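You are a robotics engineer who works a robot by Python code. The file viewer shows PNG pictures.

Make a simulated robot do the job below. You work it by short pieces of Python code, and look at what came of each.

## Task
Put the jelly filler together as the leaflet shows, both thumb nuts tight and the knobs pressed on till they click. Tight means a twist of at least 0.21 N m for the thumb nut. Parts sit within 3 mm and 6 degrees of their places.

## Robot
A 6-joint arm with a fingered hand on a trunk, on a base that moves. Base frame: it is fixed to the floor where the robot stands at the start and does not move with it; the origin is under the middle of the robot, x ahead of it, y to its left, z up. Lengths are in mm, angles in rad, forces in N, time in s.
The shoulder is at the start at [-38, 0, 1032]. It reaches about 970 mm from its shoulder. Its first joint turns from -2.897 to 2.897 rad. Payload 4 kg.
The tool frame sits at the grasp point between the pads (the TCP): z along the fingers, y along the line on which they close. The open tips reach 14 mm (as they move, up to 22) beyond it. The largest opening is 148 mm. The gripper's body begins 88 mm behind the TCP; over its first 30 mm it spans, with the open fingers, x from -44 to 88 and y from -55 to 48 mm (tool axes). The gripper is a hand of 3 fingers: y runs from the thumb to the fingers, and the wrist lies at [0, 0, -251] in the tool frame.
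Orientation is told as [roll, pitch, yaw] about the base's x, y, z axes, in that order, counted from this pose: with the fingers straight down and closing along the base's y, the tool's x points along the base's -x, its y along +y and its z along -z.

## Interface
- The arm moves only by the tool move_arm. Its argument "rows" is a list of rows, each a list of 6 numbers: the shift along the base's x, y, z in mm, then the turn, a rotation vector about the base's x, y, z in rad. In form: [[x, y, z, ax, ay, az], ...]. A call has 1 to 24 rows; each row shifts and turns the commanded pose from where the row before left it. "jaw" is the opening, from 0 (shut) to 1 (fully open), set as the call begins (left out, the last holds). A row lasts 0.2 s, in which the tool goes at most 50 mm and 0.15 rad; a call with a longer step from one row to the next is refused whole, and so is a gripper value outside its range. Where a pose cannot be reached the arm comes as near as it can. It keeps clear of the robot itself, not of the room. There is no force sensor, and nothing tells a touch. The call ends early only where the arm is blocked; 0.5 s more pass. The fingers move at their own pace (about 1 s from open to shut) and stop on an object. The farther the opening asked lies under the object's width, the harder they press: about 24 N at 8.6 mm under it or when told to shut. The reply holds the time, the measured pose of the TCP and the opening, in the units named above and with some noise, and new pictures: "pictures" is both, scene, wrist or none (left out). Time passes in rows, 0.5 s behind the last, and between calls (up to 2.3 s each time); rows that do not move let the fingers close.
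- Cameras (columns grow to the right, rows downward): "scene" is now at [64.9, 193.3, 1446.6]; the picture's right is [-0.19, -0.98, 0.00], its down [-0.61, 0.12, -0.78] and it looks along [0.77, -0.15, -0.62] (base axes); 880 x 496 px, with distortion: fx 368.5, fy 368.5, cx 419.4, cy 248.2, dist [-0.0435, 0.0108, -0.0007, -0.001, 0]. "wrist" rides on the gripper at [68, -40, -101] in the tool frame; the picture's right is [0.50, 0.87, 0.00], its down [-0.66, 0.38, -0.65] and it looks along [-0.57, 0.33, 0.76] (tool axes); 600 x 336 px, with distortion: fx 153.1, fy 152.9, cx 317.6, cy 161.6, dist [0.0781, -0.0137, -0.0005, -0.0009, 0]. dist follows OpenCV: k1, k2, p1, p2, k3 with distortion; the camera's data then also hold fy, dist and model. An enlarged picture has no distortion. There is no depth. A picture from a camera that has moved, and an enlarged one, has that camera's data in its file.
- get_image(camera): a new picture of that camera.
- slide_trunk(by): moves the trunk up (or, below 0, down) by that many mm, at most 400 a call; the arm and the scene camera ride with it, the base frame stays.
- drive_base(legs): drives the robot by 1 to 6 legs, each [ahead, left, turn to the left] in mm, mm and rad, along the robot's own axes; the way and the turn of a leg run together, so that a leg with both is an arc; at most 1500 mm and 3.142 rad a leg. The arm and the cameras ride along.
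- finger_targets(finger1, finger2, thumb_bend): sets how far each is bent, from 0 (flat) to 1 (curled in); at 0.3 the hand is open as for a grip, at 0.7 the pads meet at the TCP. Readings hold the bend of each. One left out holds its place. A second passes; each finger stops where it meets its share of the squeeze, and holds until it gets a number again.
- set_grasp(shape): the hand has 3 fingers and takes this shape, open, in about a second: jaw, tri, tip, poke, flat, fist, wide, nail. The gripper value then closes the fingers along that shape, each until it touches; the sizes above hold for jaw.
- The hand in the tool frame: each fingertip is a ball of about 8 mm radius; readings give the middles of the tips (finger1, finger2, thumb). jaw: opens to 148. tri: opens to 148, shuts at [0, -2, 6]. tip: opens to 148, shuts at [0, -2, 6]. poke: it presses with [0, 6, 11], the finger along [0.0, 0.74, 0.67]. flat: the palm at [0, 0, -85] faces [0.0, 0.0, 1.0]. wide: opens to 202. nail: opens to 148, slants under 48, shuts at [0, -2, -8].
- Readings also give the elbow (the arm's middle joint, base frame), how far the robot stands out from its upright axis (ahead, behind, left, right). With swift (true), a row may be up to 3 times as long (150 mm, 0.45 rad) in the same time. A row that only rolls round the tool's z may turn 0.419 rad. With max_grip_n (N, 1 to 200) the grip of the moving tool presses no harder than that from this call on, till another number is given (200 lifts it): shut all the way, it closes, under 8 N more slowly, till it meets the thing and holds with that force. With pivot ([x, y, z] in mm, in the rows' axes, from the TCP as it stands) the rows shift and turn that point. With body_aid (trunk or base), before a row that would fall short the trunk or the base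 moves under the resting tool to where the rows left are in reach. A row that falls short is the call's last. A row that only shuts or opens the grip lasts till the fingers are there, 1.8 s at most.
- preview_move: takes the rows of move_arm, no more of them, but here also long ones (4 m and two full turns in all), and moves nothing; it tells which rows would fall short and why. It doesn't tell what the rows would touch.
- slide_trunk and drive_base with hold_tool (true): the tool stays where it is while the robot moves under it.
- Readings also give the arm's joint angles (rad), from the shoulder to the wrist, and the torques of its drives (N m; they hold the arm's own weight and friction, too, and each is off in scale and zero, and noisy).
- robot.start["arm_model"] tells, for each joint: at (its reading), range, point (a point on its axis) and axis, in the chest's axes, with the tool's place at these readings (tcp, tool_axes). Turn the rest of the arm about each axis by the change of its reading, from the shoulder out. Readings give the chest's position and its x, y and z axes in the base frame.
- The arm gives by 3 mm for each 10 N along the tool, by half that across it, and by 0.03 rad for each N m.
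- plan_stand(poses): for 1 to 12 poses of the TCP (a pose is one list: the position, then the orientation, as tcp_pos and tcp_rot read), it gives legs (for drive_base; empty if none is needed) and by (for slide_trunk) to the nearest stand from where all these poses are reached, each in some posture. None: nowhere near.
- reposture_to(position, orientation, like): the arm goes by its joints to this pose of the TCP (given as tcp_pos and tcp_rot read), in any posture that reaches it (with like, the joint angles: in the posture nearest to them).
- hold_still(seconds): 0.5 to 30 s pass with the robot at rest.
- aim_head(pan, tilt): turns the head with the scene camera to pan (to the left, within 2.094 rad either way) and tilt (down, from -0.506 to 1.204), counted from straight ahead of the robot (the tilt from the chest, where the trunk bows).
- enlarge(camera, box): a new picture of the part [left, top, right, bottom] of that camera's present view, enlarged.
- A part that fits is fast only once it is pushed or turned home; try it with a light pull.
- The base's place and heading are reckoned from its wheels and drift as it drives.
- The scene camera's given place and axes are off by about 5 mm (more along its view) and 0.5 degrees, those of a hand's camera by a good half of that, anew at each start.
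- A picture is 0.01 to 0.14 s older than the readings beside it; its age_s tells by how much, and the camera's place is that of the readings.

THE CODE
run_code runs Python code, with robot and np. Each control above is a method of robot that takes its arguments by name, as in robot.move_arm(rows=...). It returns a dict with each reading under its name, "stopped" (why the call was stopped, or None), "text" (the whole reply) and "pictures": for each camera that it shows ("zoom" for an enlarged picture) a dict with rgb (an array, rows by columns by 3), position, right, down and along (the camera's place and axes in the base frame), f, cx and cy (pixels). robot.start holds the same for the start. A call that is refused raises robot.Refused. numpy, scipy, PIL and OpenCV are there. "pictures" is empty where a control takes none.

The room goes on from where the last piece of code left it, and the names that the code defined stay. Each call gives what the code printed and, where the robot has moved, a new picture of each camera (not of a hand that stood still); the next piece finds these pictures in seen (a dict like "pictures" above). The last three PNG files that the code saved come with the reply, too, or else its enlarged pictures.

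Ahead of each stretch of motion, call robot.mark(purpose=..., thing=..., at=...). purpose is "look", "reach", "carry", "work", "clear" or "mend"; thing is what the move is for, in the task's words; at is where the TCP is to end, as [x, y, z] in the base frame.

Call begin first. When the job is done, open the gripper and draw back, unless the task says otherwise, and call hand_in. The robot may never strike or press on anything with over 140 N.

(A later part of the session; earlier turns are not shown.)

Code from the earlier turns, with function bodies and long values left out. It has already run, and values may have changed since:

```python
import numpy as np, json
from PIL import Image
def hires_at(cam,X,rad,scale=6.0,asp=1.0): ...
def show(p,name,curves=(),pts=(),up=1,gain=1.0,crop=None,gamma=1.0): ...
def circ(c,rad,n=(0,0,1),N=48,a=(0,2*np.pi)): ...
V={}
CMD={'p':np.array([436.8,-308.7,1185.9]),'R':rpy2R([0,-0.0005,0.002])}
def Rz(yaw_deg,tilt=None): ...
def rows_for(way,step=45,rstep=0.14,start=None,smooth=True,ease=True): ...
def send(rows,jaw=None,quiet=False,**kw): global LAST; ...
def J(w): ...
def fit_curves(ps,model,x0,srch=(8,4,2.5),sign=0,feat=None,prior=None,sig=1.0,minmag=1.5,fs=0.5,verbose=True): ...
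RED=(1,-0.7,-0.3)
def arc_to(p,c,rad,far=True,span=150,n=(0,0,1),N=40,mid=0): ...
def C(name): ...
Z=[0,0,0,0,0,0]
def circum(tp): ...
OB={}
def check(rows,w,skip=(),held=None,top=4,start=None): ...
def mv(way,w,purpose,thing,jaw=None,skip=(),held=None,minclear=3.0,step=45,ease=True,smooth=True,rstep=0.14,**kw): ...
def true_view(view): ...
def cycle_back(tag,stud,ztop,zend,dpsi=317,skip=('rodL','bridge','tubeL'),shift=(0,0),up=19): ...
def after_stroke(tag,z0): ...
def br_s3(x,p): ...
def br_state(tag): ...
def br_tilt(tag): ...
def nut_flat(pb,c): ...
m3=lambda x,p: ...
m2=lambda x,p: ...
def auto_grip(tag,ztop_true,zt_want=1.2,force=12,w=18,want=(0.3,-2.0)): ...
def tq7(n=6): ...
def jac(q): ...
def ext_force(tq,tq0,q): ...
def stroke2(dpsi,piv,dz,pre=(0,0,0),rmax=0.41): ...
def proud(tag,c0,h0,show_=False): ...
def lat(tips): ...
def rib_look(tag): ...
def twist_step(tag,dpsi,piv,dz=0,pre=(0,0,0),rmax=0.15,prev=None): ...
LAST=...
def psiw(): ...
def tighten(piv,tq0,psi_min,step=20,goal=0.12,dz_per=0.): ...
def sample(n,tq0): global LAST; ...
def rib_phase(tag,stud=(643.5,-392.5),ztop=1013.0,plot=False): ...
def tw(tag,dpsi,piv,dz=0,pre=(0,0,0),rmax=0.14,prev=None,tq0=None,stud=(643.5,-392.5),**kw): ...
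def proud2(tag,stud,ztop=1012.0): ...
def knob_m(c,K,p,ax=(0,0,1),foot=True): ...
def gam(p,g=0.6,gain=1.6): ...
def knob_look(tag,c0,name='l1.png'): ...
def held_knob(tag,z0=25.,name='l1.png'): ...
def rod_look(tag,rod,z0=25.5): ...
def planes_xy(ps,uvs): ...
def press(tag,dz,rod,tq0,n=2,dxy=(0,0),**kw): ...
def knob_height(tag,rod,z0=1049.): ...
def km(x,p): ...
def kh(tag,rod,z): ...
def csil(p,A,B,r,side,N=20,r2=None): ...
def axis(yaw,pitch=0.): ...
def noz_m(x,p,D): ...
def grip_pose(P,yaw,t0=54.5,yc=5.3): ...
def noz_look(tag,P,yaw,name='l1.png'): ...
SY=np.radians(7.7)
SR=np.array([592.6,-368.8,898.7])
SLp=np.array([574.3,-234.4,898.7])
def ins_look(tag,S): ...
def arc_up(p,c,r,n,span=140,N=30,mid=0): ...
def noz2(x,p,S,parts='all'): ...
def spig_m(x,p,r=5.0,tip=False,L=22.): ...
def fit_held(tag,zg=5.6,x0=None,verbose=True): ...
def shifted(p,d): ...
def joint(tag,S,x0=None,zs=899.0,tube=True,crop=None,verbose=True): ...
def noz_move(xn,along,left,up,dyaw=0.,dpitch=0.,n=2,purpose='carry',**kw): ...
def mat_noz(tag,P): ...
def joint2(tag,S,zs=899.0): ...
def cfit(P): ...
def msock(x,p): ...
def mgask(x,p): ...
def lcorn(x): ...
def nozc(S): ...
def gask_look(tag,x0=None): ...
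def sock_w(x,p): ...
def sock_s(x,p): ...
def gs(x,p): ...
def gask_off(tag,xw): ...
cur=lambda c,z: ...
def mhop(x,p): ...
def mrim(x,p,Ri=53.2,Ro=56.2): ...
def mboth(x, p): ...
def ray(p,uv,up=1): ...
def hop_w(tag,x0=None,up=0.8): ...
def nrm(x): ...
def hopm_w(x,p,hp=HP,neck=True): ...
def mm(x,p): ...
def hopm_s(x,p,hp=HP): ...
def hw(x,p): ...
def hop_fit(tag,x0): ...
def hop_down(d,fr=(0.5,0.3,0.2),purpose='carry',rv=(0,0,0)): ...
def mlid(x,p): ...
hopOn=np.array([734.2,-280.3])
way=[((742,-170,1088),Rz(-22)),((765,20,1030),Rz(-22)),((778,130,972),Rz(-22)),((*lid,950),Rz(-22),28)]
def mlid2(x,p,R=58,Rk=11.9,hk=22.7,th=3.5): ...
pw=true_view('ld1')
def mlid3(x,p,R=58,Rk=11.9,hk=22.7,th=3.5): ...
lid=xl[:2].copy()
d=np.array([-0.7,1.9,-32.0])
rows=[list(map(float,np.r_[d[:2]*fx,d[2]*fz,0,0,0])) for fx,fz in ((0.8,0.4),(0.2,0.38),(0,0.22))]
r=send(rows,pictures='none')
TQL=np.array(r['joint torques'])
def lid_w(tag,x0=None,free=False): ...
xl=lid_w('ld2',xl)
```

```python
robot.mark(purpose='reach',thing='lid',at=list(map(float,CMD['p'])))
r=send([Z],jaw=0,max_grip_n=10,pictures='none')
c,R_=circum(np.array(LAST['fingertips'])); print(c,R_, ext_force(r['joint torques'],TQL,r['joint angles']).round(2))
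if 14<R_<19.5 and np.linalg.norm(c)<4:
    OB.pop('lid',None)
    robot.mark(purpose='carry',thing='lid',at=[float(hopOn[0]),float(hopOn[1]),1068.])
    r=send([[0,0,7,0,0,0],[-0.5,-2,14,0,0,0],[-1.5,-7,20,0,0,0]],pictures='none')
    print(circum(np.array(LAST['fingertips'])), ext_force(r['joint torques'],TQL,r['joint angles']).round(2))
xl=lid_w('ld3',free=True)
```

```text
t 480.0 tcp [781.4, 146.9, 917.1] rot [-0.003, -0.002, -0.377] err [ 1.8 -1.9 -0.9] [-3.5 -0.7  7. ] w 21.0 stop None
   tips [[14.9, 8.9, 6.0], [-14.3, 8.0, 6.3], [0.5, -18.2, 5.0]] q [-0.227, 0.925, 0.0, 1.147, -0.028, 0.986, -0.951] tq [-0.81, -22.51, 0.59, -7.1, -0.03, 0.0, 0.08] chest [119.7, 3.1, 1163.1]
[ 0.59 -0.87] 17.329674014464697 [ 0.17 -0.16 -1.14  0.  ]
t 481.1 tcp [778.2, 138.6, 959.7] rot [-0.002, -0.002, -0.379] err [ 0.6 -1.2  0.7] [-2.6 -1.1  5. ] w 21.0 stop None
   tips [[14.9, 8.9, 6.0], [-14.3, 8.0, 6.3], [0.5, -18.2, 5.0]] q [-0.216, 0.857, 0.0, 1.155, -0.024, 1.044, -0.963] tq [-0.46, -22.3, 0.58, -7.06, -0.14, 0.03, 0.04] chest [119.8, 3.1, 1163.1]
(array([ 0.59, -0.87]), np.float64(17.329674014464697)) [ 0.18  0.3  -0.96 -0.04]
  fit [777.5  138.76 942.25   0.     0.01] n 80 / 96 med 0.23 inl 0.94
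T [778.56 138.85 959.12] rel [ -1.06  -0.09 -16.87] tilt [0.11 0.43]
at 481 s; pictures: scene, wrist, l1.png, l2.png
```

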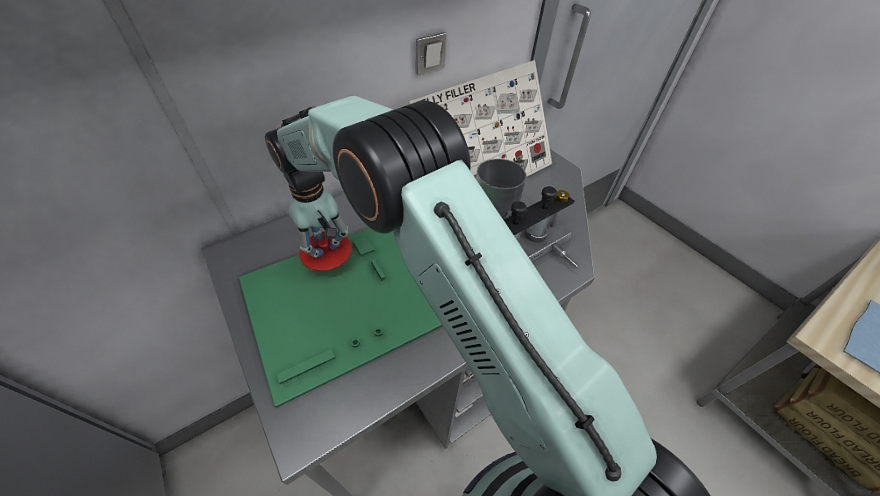

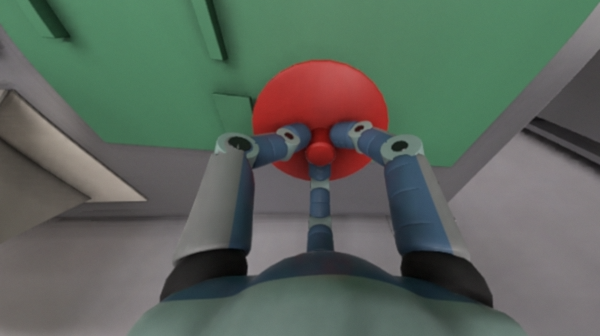

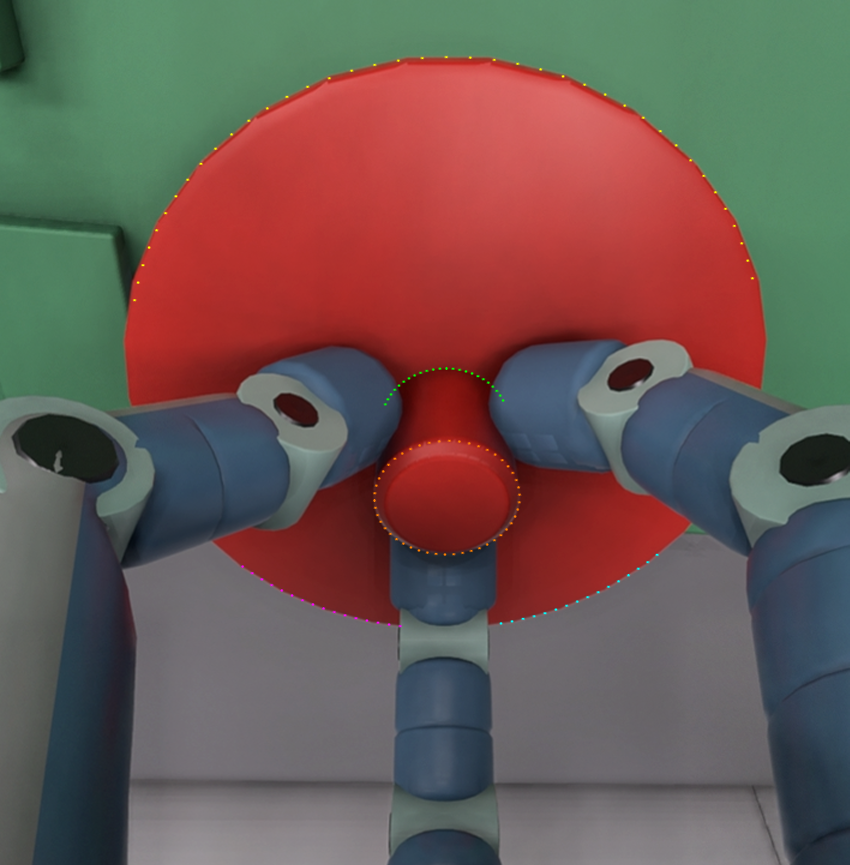

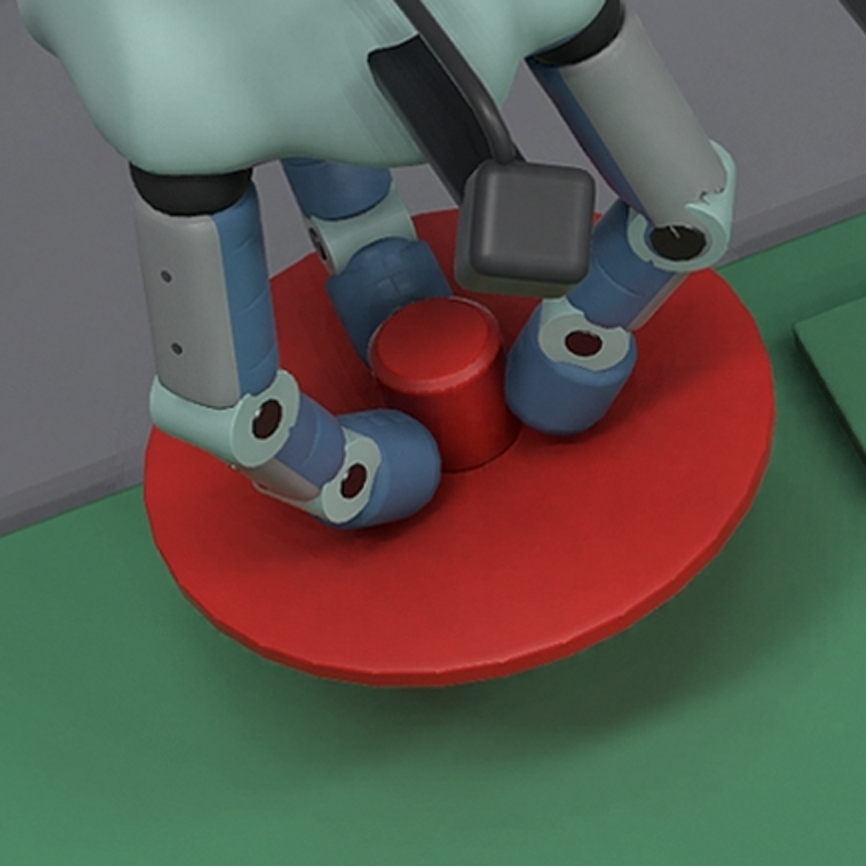

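```python
way=[((768,50,1035),Rz(-22)),((750,-110,1100),Rz(-22)),((738,-245,1102),Rz(-22)),((734.9,-278.5,1088),Rz(-22),26)]
r=mv(way,22,'carry','lid',held=(58,28),minclear=8)
TQL=np.array(r['joint torques'])
xl=lid_w('ld4',free=True)
V['ld4s']=hires_at('scene',[np.r_[hopOn,1000],np.r_[hopOn,1070]],75,scale=6.0)
Image.fromarray(show(C('ld4s'),None,up=2,gain=1.3)).save('l2.png')
```

```text
clear: [(13.0, 'hopperOn', 'held', 11), (39.0, 'knobOnL', 'held', 10), (41.6, 'knobOnR', 'held', 11), (51.9, 'prodL', 'held', 10)]
t 484.0 tcp [735.4, -279.1, 1087.3] rot [-0.002, 0.0, -0.377] err [ 0.5 -0.6 -0.7] [-1.9  0.7  7. ] w 21.0 stop None
   tips [[14.9, 8.9, 6.0], [-14.3, 8.0, 6.3], [0.5, -18.2, 5.0]] q [0.463, 0.763, 0.0, 0.967, 0.038, 1.333, -1.662] tq [0.63, -21.76, 0.58, -7.4, -0.14, -0.06, 0.11] chest [119.8, 3.1, 1163.1]
  fit [ 734.12 -280.12 1069.97    0.01    0.01] n 80 / 96 med 0.24 inl 0.91
T [ 735.05 -279.99 1086.95] rel [ -0.93  -0.13 -16.98] tilt [0.34 0.46]
at 484 s; pictures: scene, wrist, l1.png, l2.png
```

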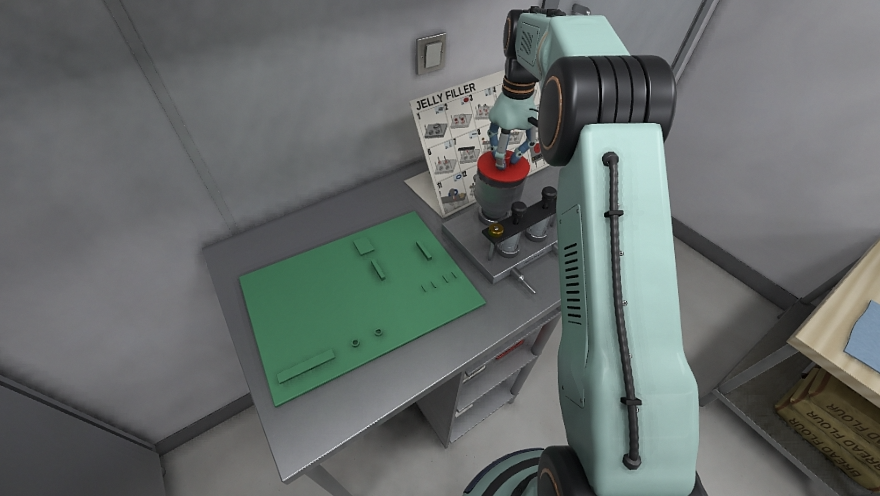

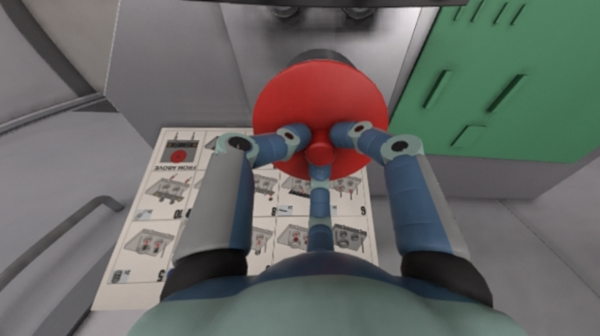

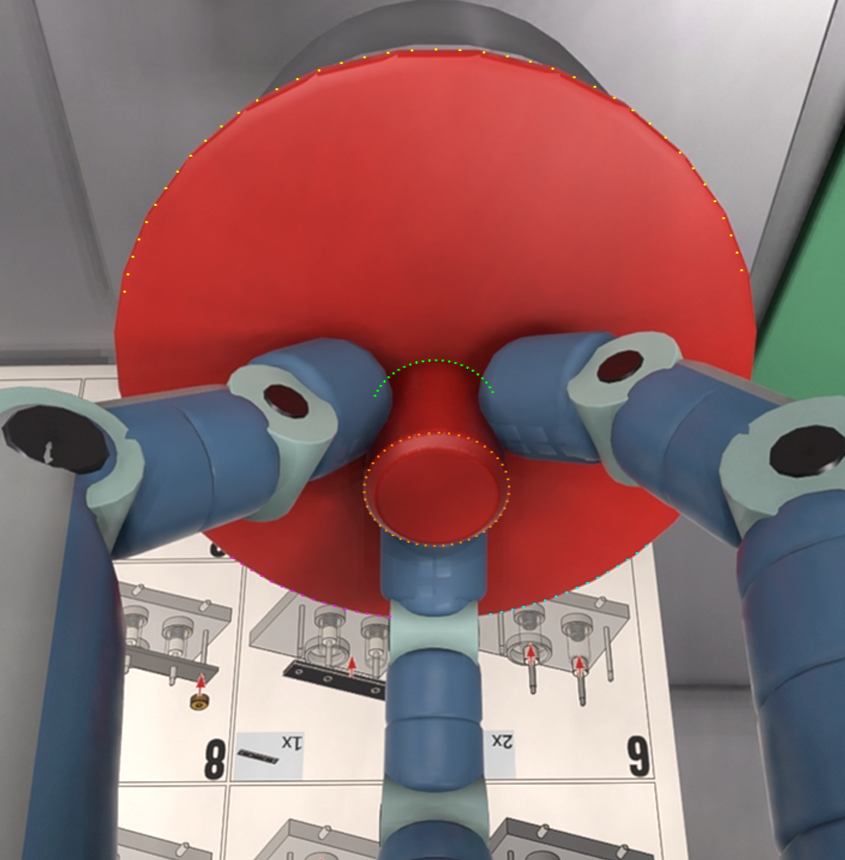

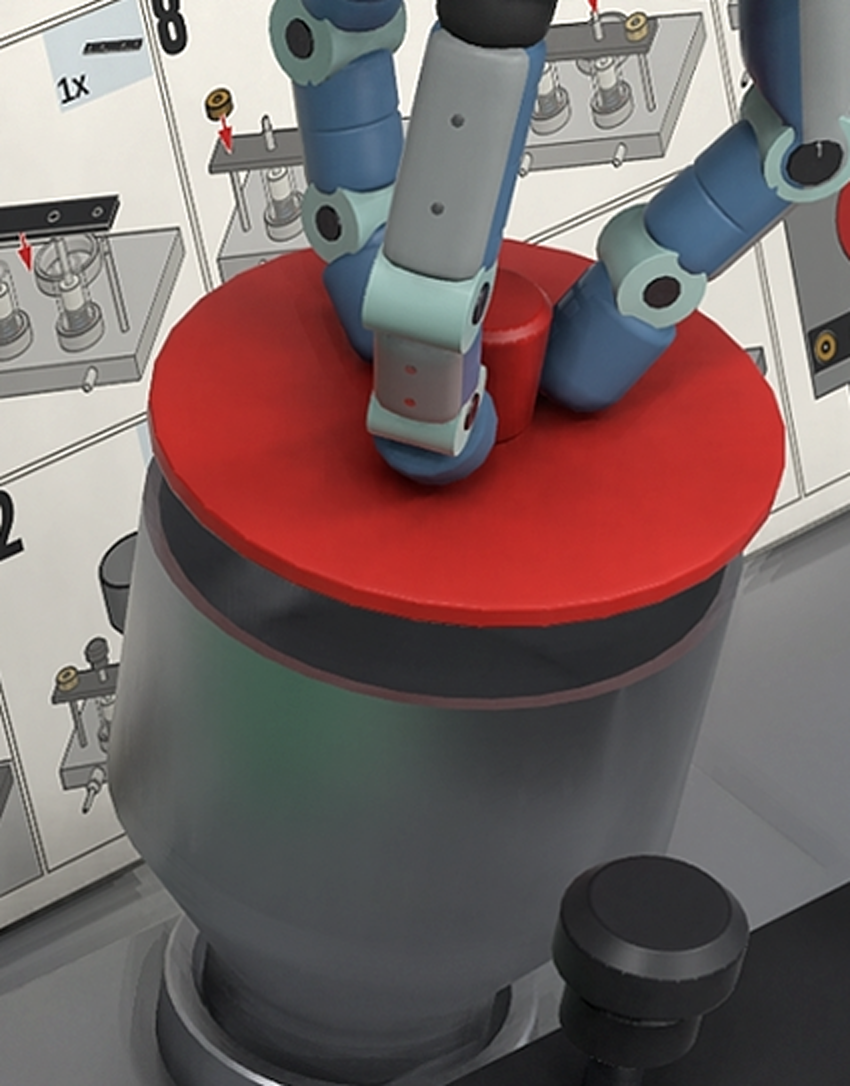

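```python
def lid_off(tag,xl):
    T=np.array(LAST['tcp_pos'])
    V[tag+'w']=hires_at('wrist',[T-[0,0,18],T-[0,0,90]],84,scale=4.0); pw=true_view(tag+'w'); ps=C(tag+'s')
    xw=fit_curves(pw,mlid3,xl,srch=(6,3,2),prior=lambda x:x[3:]*10)
    sh=lambda x,p:[(arc_to(p,[x[0],x[1],x[2]],55.85,far=False,span=70),{'closed':False})]
    hw_=fit_curves(pw,sh,[*hopOn,981],srch=(8,5,3,2),prior=lambda x:(x[0]-hopOn[0])*3)
    ml=lambda x,p:[(arc_to(p,np.array(x[:3])-nrm(xw)*3.8,58,far=False,span=170,n=nrm(xw)),{'closed':False,'feat':RED}),
                   (arc_to(p,x[:3],58,far=True,span=45,mid=62,n=nrm(xw)),{'closed':False,'feat':RED}),(arc_to(p,x[:3],58,far=True,span=25,mid=-75,n=nrm(xw)),{'closed':False,'feat':RED})]
    ls=fit_curves(ps,ml,xw[:3],srch=(6,4,2,1.5))
    mr=lambda x,p:[(arc_to(p,x[:3],52.84,far=False,span=150),{'closed':False}),(arc_to(p,x[:3],55.85,far=False,span=100),{'closed':False})]
    hs=fit_curves(ps,mr,[733.2,-279.1,1048.4],srch=(2,1.5),prior=lambda x:(x[2]-1048.4)*10)
    A=[];b=[]
    for p,gg,s in ((pw,xw[:3],hw_),(ps,ls,hs)):
        d=s[:2]-p['position'][:2]; d/=np.linalg.norm(d); n=np.array([-d[1],d[0]]); A.append(n); b.append(n@(gg[:2]-s[:2])); print('  view',np.round(gg-s,2),'lateral',n.round(2),round(b[-1],2))
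    print('lid - hopper',np.linalg.solve(np.array(A),np.array(b)).round(2))
    Image.fromarray(show(pw,None,[c[0] for c in mlid3(xw,pw)]+[sh(hw_,pw)[0][0]],up=1.2,gain=1.2)).save('l1.png')
    Image.fromarray(show(ps,None,[c[0] for c in ml(ls,ps)]+[c[0] for c in mr(hs,ps)],up=2,gain=1.3)).save('l2.png')
lid_off('ld4',xl)
```

```text
fit [ 734.09 -280.09 1070.03    0.01    0.01] n 79 / 96 med 0.26 inl 0.91
  fit [ 734.2  -279.8   981.35] n 40 / 40 med 0.15 inl 1.0
  fit [ 736.13 -282.23 1069.38] n 118 / 120 med 0.16 inl 0.99
  fit [ 733.29 -279.01 1048.4 ] n 80 / 80 med 0.09 inl 1.0
  view [-0.11 -0.29 88.68] lateral [-0.18  0.98] -0.26
  view [ 2.84 -3.22 20.98] lateral [0.65 0.76] -0.61
lid - hopper [-0.52 -0.36]
at 484 s; pictures: l1.png, l2.png
```

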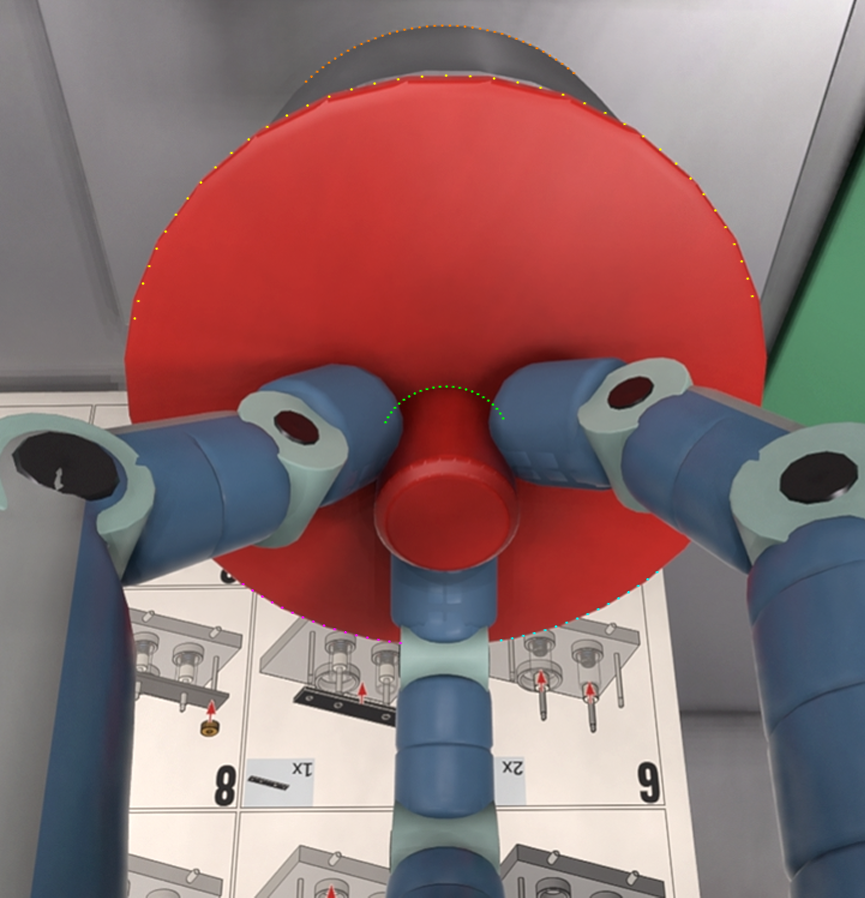

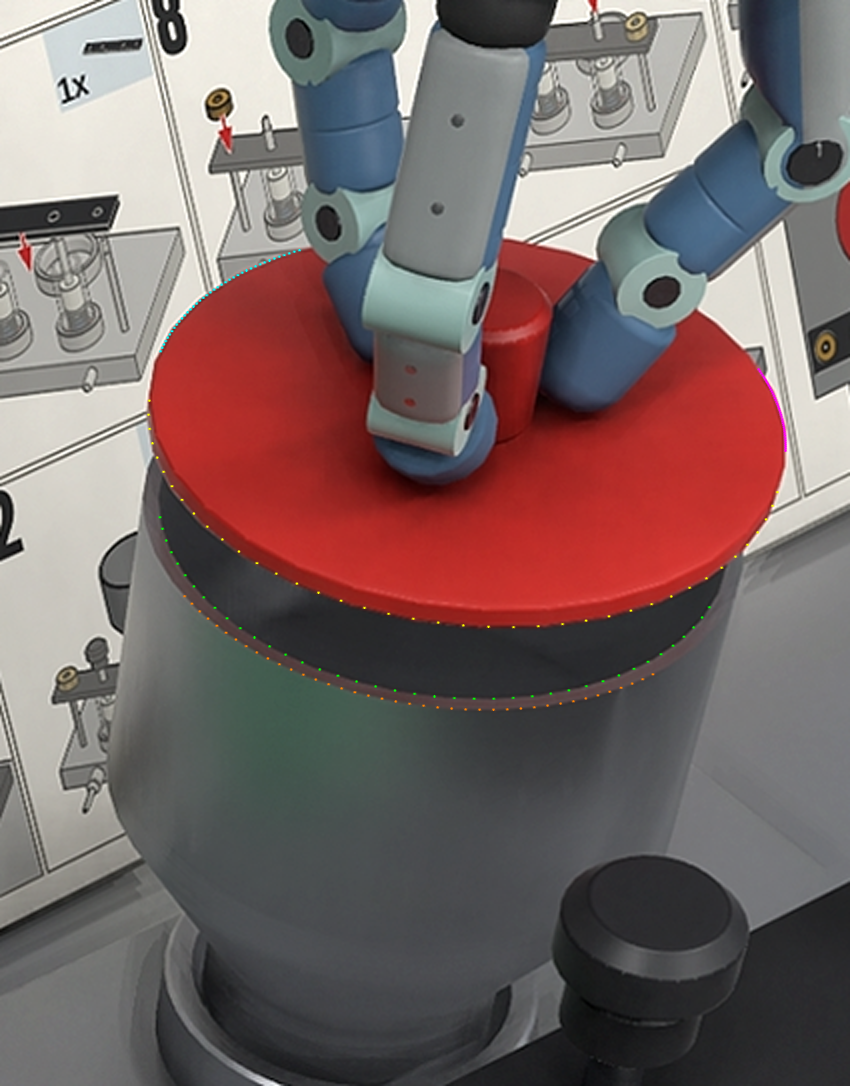

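```python
def lid_down(d,fr=(0.5,0.3,0.2),purpose='carry'):
    d=np.array(d,float)
    rows=[list(map(float,np.r_[d[:2]*(1 if i==0 else 0),d[2]*f,0,0,0])) for i,f in enumerate(fr)]
    robot.mark(purpose=purpose,thing='lid',at=list(map(float,CMD['p']+d)))
    r=send(rows,pictures='none'); print('force',ext_force(r['joint torques'],TQL,r['joint angles']).round(2)); return r
r=lid_down([0.3,0.3,-17.5],fr=(0.45,0.33,0.22))
xl=lid_w('ld5',free=True)
V['ld5s']=hires_at('scene',[np.r_[hopOn,1000],np.r_[hopOn,1070]],75,scale=6.0)
Image.fromarray(show(C('ld5s'),None,up=2,gain=1.3)).save('l2.png')
```

```text
t 484.9 tcp [735.9, -279.2, 1069.5] rot [-0.003, -0.002, -0.377] err [ 0.7 -1.  -1. ] [-3.5 -0.7  7. ] w 21.0 stop None
   tips [[14.9, 8.9, 6.0], [-14.3, 8.0, 6.3], [0.5, -18.2, 5.0]] q [0.459, 0.771, 0.0, 1.0, 0.037, 1.292, -1.66] tq [0.43, -21.3, 0.49, -7.46, -0.1, -0.07, 0.1] chest [119.7, 3.1, 1163.1]
force [-0.15 -0.14  0.34 -0.01]
  fit [ 734.96 -279.22 1052.93    0.01    0.01] n 80 / 96 med 0.27 inl 0.9
T [ 735.9  -279.1  1069.88] rel [ -0.95  -0.12 -16.94] tilt [0.31 0.54]
at 485 s; pictures: scene, wrist, l1.png, l2.png
```

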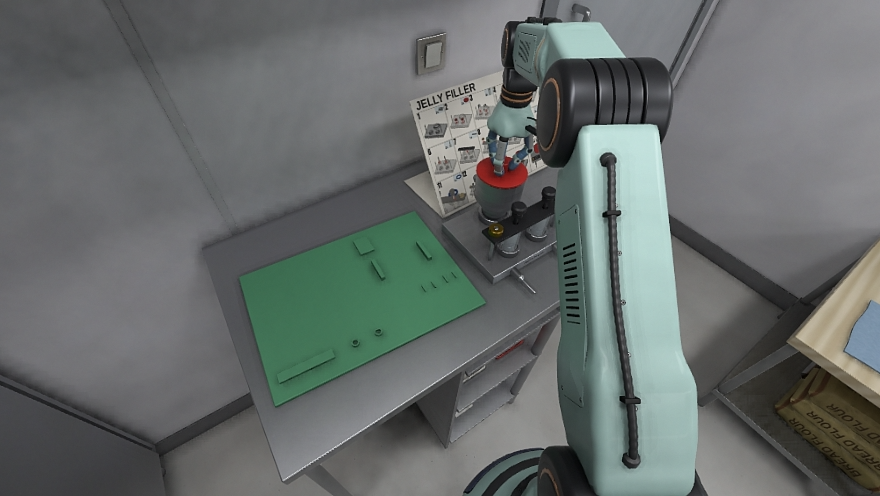

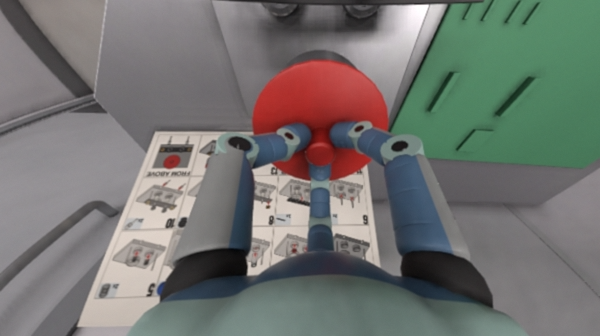

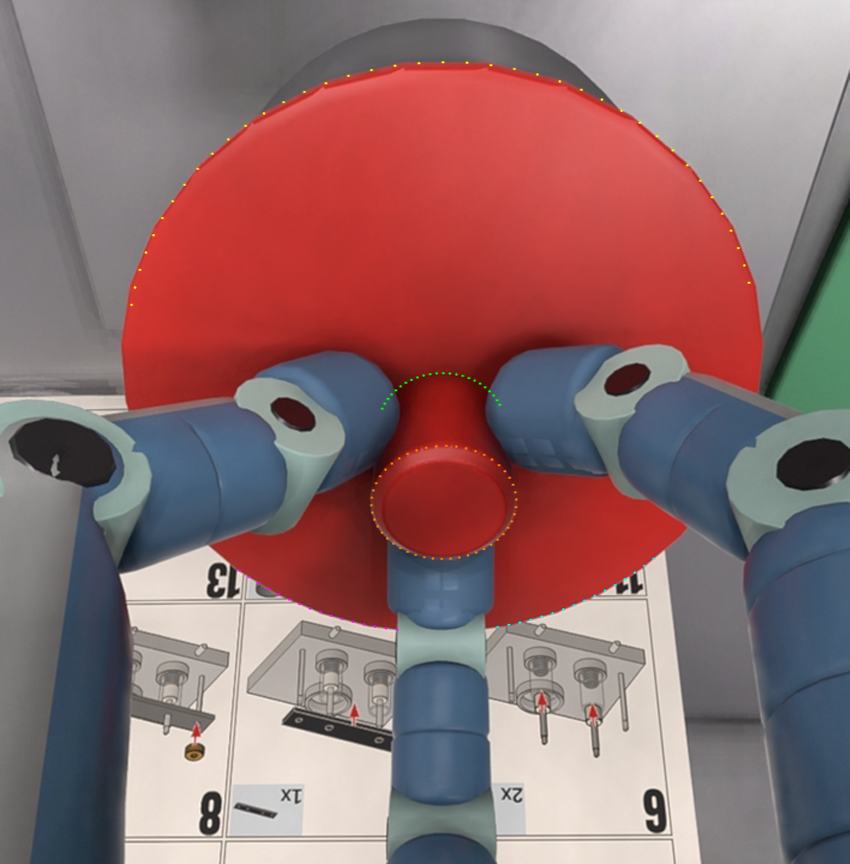

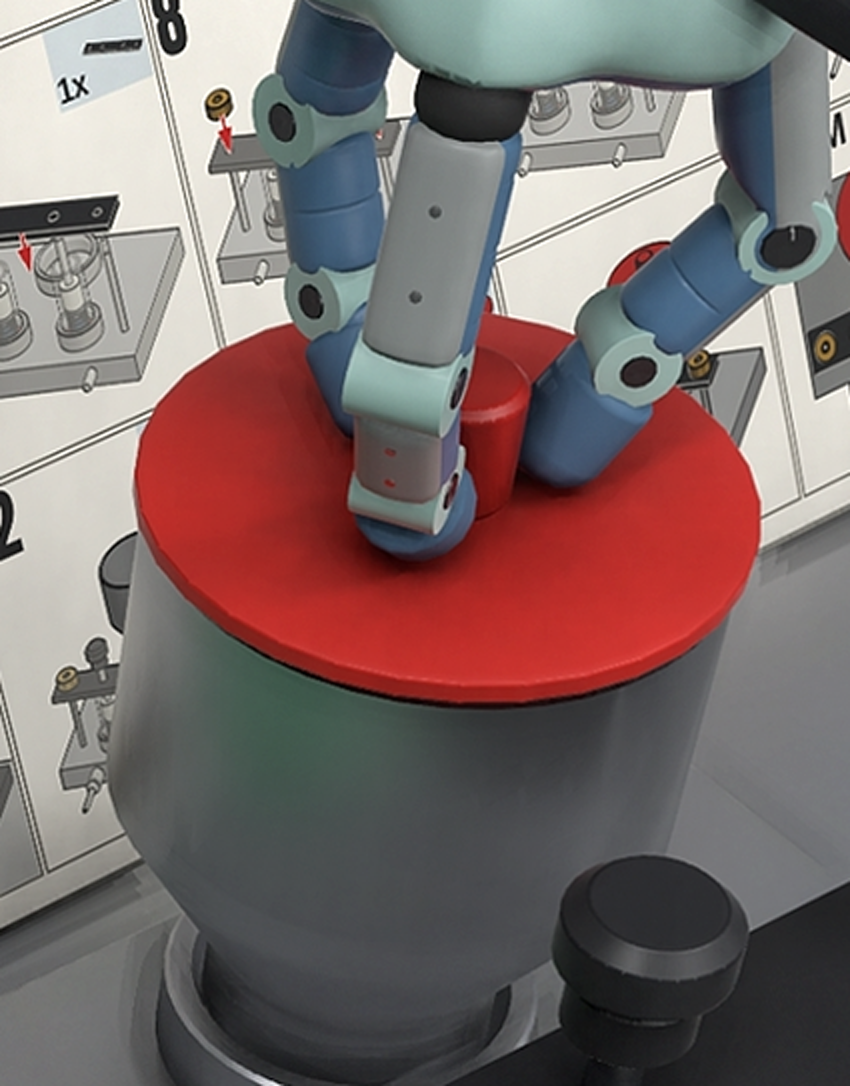

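```python
r=lid_down([-0.6,-0.8,-6.0],fr=(0.55,0.45),purpose='carry')
xl=lid_w('ld6',free=True)
V['ld6s']=hires_at('scene',[np.r_[hopOn,1000],np.r_[hopOn,1070]],75,scale=6.0)
Image.fromarray(show(C('ld6s'),None,up=2,gain=1.3)).save('l2.png')
```

```text
t 485.4 tcp [737.0, -280.5, 1067.3] rot [-0.003, -0.003, -0.377] err [ 2.4 -1.5  2.8] [-3.9 -1.7  7. ] w 21.3 stop None
   tips [[15.1, 9.4, 4.8], [-14.3, 8.0, 6.3], [0.5, -18.2, 5.0]] q [0.461, 0.775, 0.0, 1.005, 0.037, 1.281, -1.662] tq [0.83, -18.16, 0.6, -5.76, -0.04, -0.05, 0.06] chest [119.3, 3.2, 1163.2]
force [-0.16 -0.29  5.19 -0.05]
  fit [ 735.11 -280.92 1050.22    0.      0.  ] n 77 / 96 med 0.26 inl 0.9
T [ 736.07 -280.79 1066.64] rel [ -0.95  -0.13 -16.42] tilt [0.03 0.  ]
at 486 s; pictures: scene, wrist, l1.png, l2.png
```

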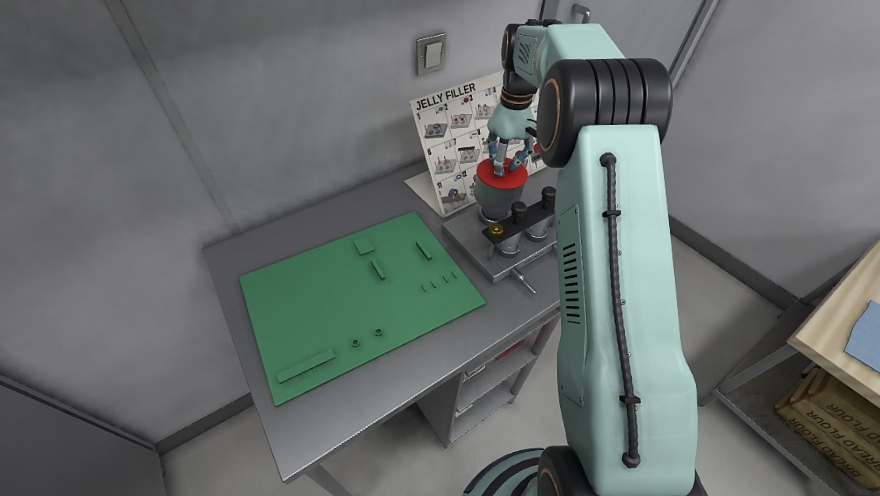

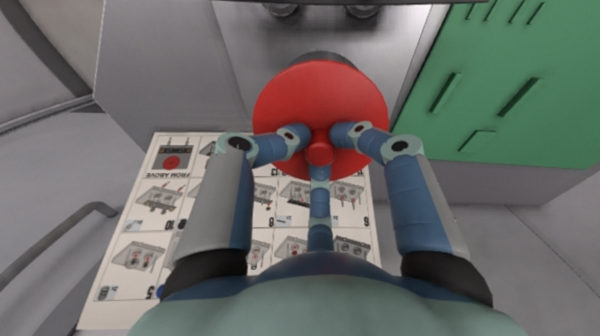

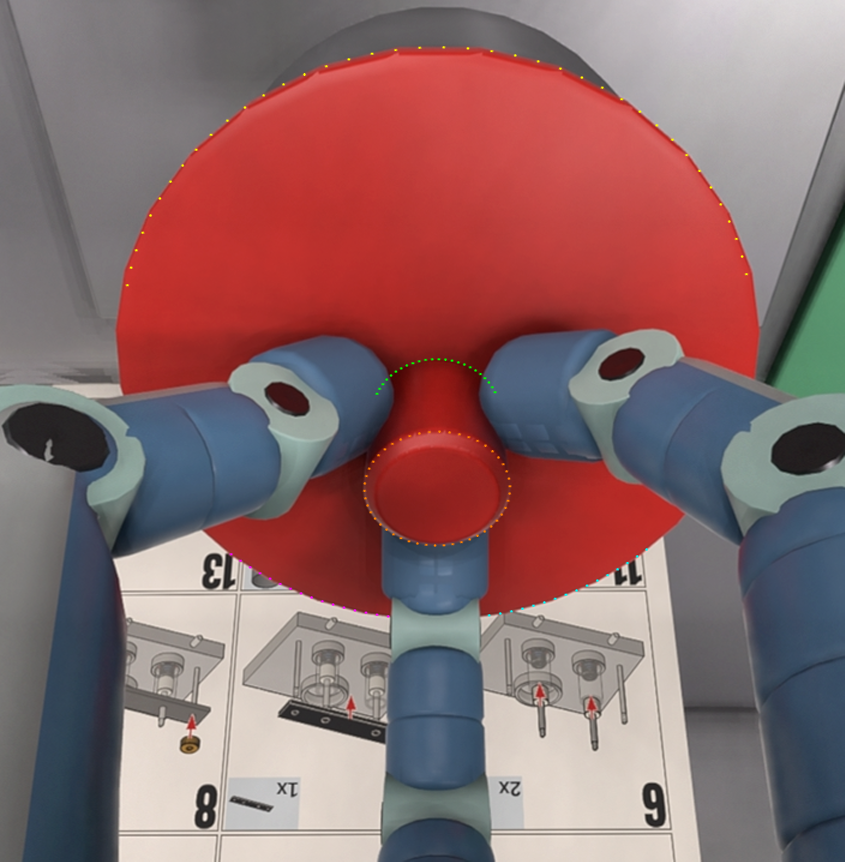

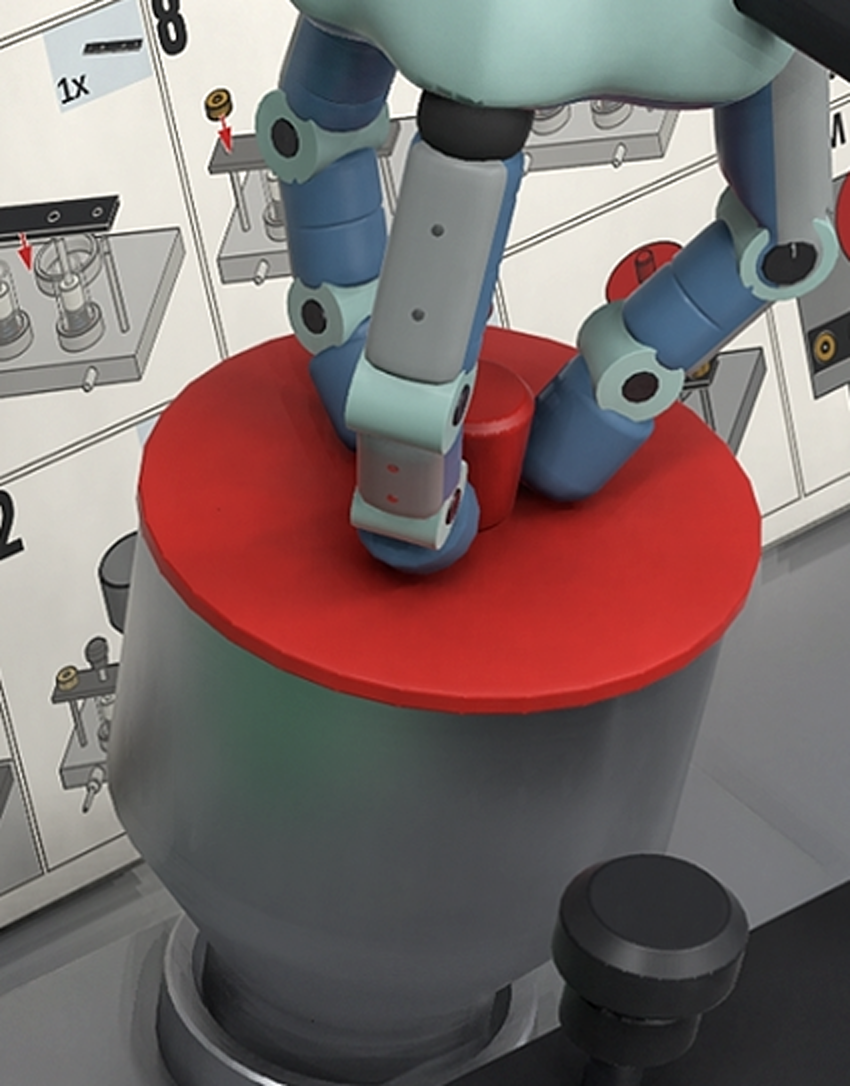

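```python
OB['lidOn']=[(np.array([735.1,-280.9]),58,1046,1051),(np.array([735.1,-280.9]),12,1046,1075)]
end=np.array([520.,-400.,1165.])
rowsA=[[0,0,2.2,0,0,0]]
rowsB=[Z,[0,0,10,0,0,0],[0,0,22,0,0,0]]
st=dict(p=CMD['p']+[0,0,34.2],R=CMD['R'])
rowsC=rows_for([((722,-285,1128),None),((640,-335,1158),None),(end,Rz(-22))],45,start=st,ease=False)
rowsC=rowsC[:-1]+[list(np.array(rowsC[-1])*0.6),list(np.array(rowsC[-1])*0.4)]
rowsC=[list(map(float,w)) for w in rowsC]
check(rowsC,50,start=st); pv=robot.preview_move(rows=rowsA+rowsB+rowsC); print(pv['text'])
if 'every row is in reach' in pv['text']:
    robot.mark(purpose='clear',thing='lid',at=list(map(float,end)))
    r=send(rowsA,pictures='none',quiet=True)
    r=send(rowsB+rowsC,jaw=J(50),pictures='none')
V['fin_s']=hires_at('scene',[np.array([500,-240,900.]),np.array([520,-380,900.]),np.r_[hopOn,1070],np.array([770,-160,900.]),np.array([644,-393,1010.])],55,scale=6.0)
Image.fromarray(show(C('fin_s'),None,up=1.2,gain=1.4)).save('l1.png')
V['fin_w']=hires_at('wrist',[np.array([500,-240,900.]),np.array([520,-380,900.]),np.r_[hopOn,1070],np.array([617,-195,1010.]),np.array([644,-393,1010.])],40,scale=5.0)
Image.fromarray(show(true_view('fin_w'),None,up=1,gain=1.3)).save('l2.png')
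```

```text
clear: [(20.9, 'lidOn', 'f2', 0), (44.7, 'hopperOn', 'f1', 0), (72.5, 'knobOnR', 'th', 0), (73.7, 'knobOnL', 'f1', 0)]
every row is in reach
fingertips at the last pose, as now bent (base frame): [[510.0, -388.0, 1160.0], [537.0, -399.0, 1159.0], [514.0, -418.0, 1160.0]]
t 489.9 tcp [521.0, -401.0, 1166.7] rot [-0.002, -0.003, -0.377] err [ 1.  -1.   1.7] [-3. -2.  7.] w 49.6 stop None
   tips [[28.3, 15.8, 6.2], [-29.1, 16.8, 6.2], [0.6, -33.2, 5.7]] q [0.862, 0.415, 0.0, 1.381, 0.068, 1.288, -2.07] tq [0.44, -15.76, 0.56, -7.75, -0.16, 0.07, 0.11] chest [119.8, 3.2, 1163.1]
at 490 s; pictures: scene, wrist, l1.png, l2.png
```

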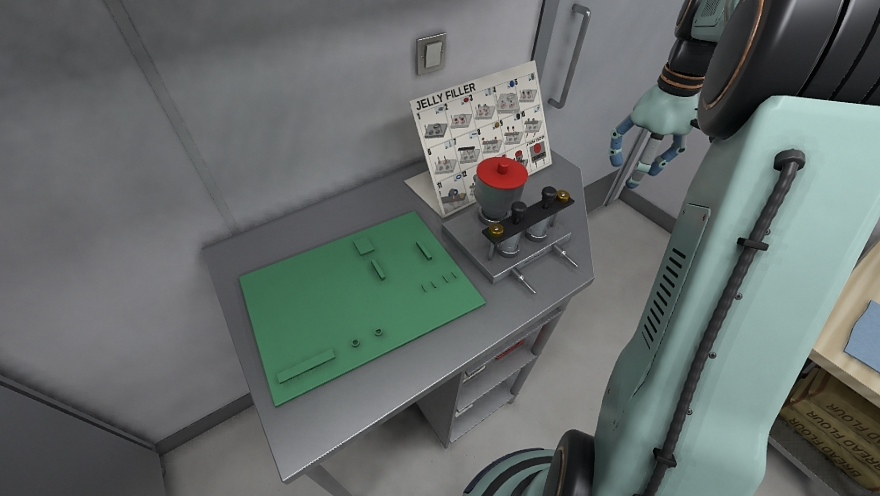

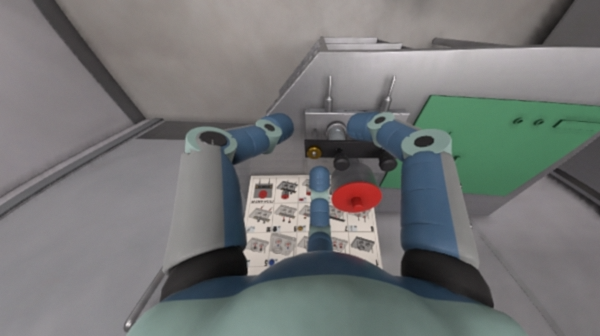

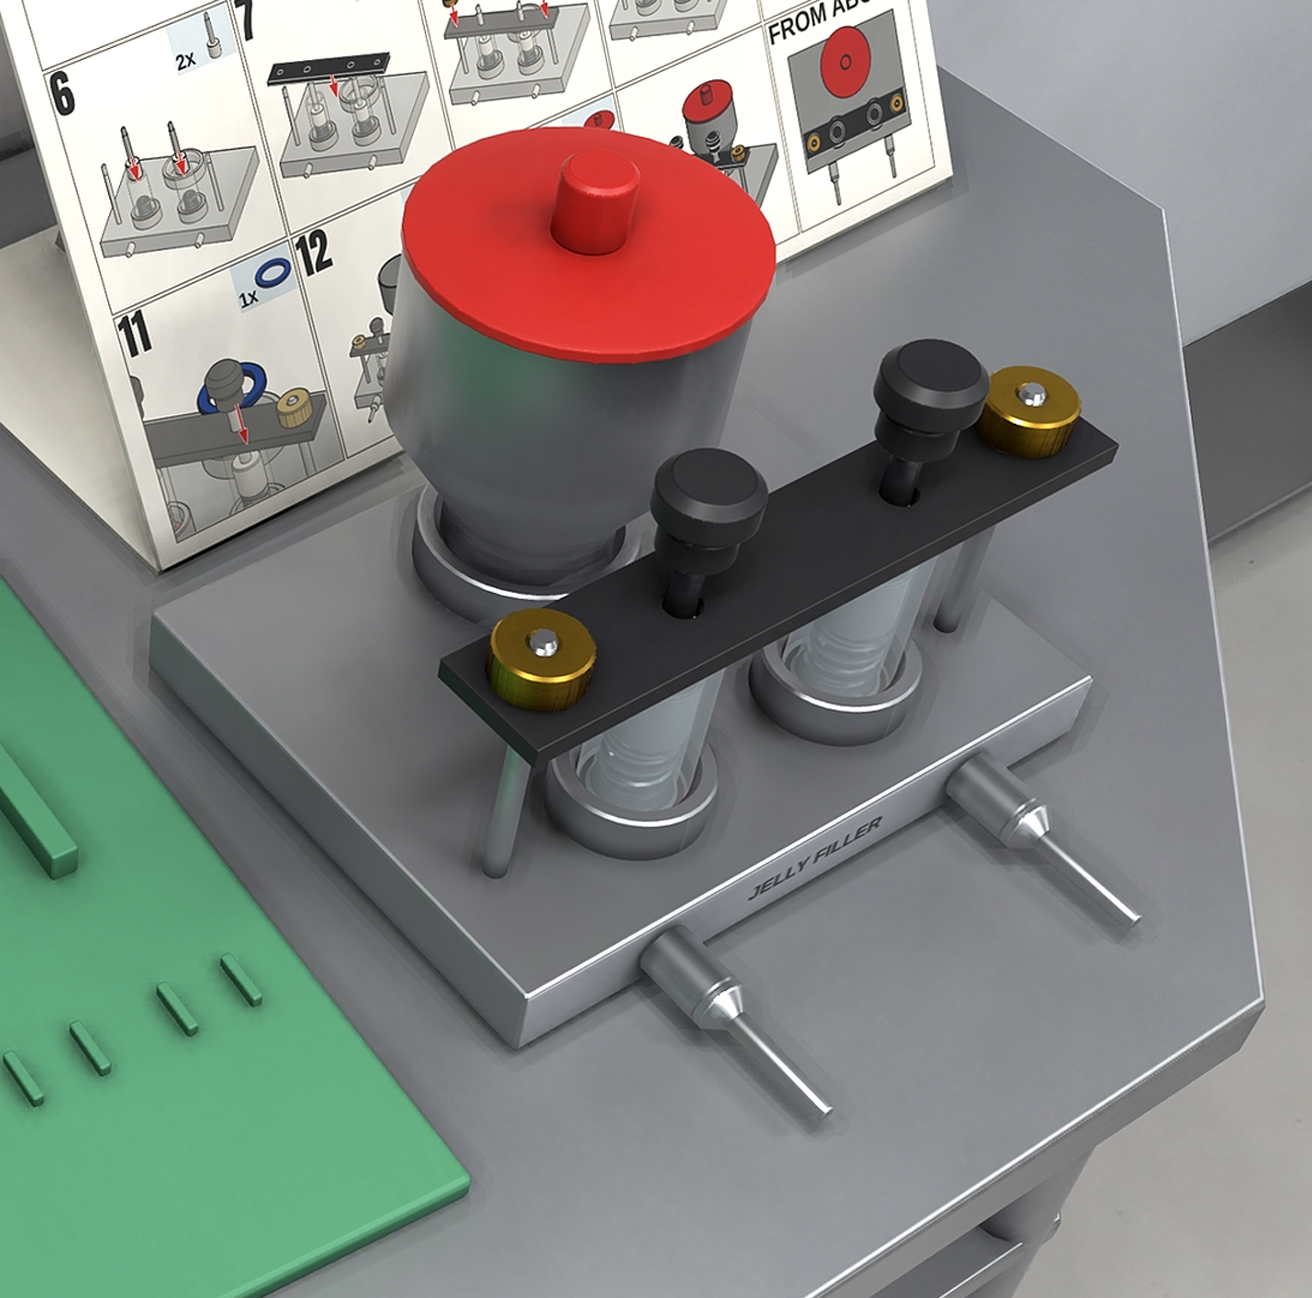

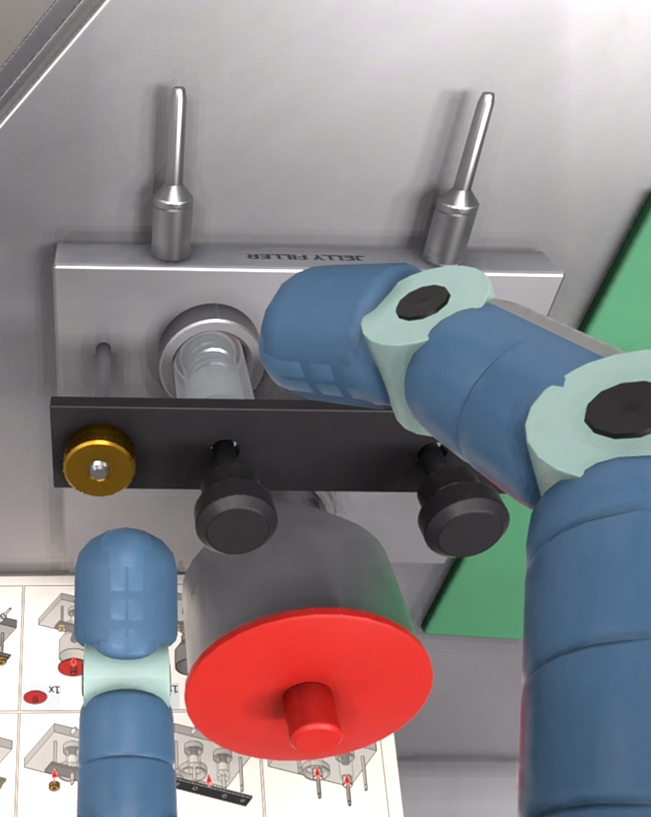

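```python
a=axis(SY)
V['finN']=hires_at('scene',[SLp,SLp-a*74,SR,SR-a*74],22); ps=C('finN')
Image.fromarray(show(ps,None,nozc(SLp)+nozc(SR),up=2.2,gain=1.3)).save('l1.png')
V['finL']=hires_at('scene',[np.r_[hopOn,1055]],75); ps=C('finL')
ml=lambda x,p:[(arc_to(p,np.array(x[:3])-nrm(x)*3.8,58,far=False,span=170,n=nrm(x)),{'closed':False,'feat':RED}),(arc_to(p,x[:3],58,far=True,span=170,n=nrm(x)),{'closed':False,'feat':RED})]
x=fit_curves(ps,ml,[734,-280,1052,0,0],srch=(5,3,2,1.5),prior=lambda x:(x[2]-1052.2)*10); print('lid',x[:3],np.degrees(x[3:]),'hopper (same camera)',[733.2,-279.1,1048.4])
V['finW']=hires_at('wrist',[SLp,SLp-a*74,SR,SR-a*74],22); pw=true_view('finW')
Image.fromarray(show(pw,None,nozc(SLp)+nozc(SR),up=2,gain=1.2)).save('l2.png')
r=robot.enlarge(camera='scene',box=[225,200,495,410]); Image.fromarray(r['pictures']['zoom']['rgb']).save('l3.png')
```

```text
fit [ 736.6  -282.72 1049.01    0.      0.  ] n 78 / 80 med 0.14 inl 0.96
lid [ 736.6  -282.72 1049.01] [0.1 0.2] hopper (same camera) [733.2, -279.1, 1048.4]
at 490 s; pictures: l1.png, l2.png, l3.png
```

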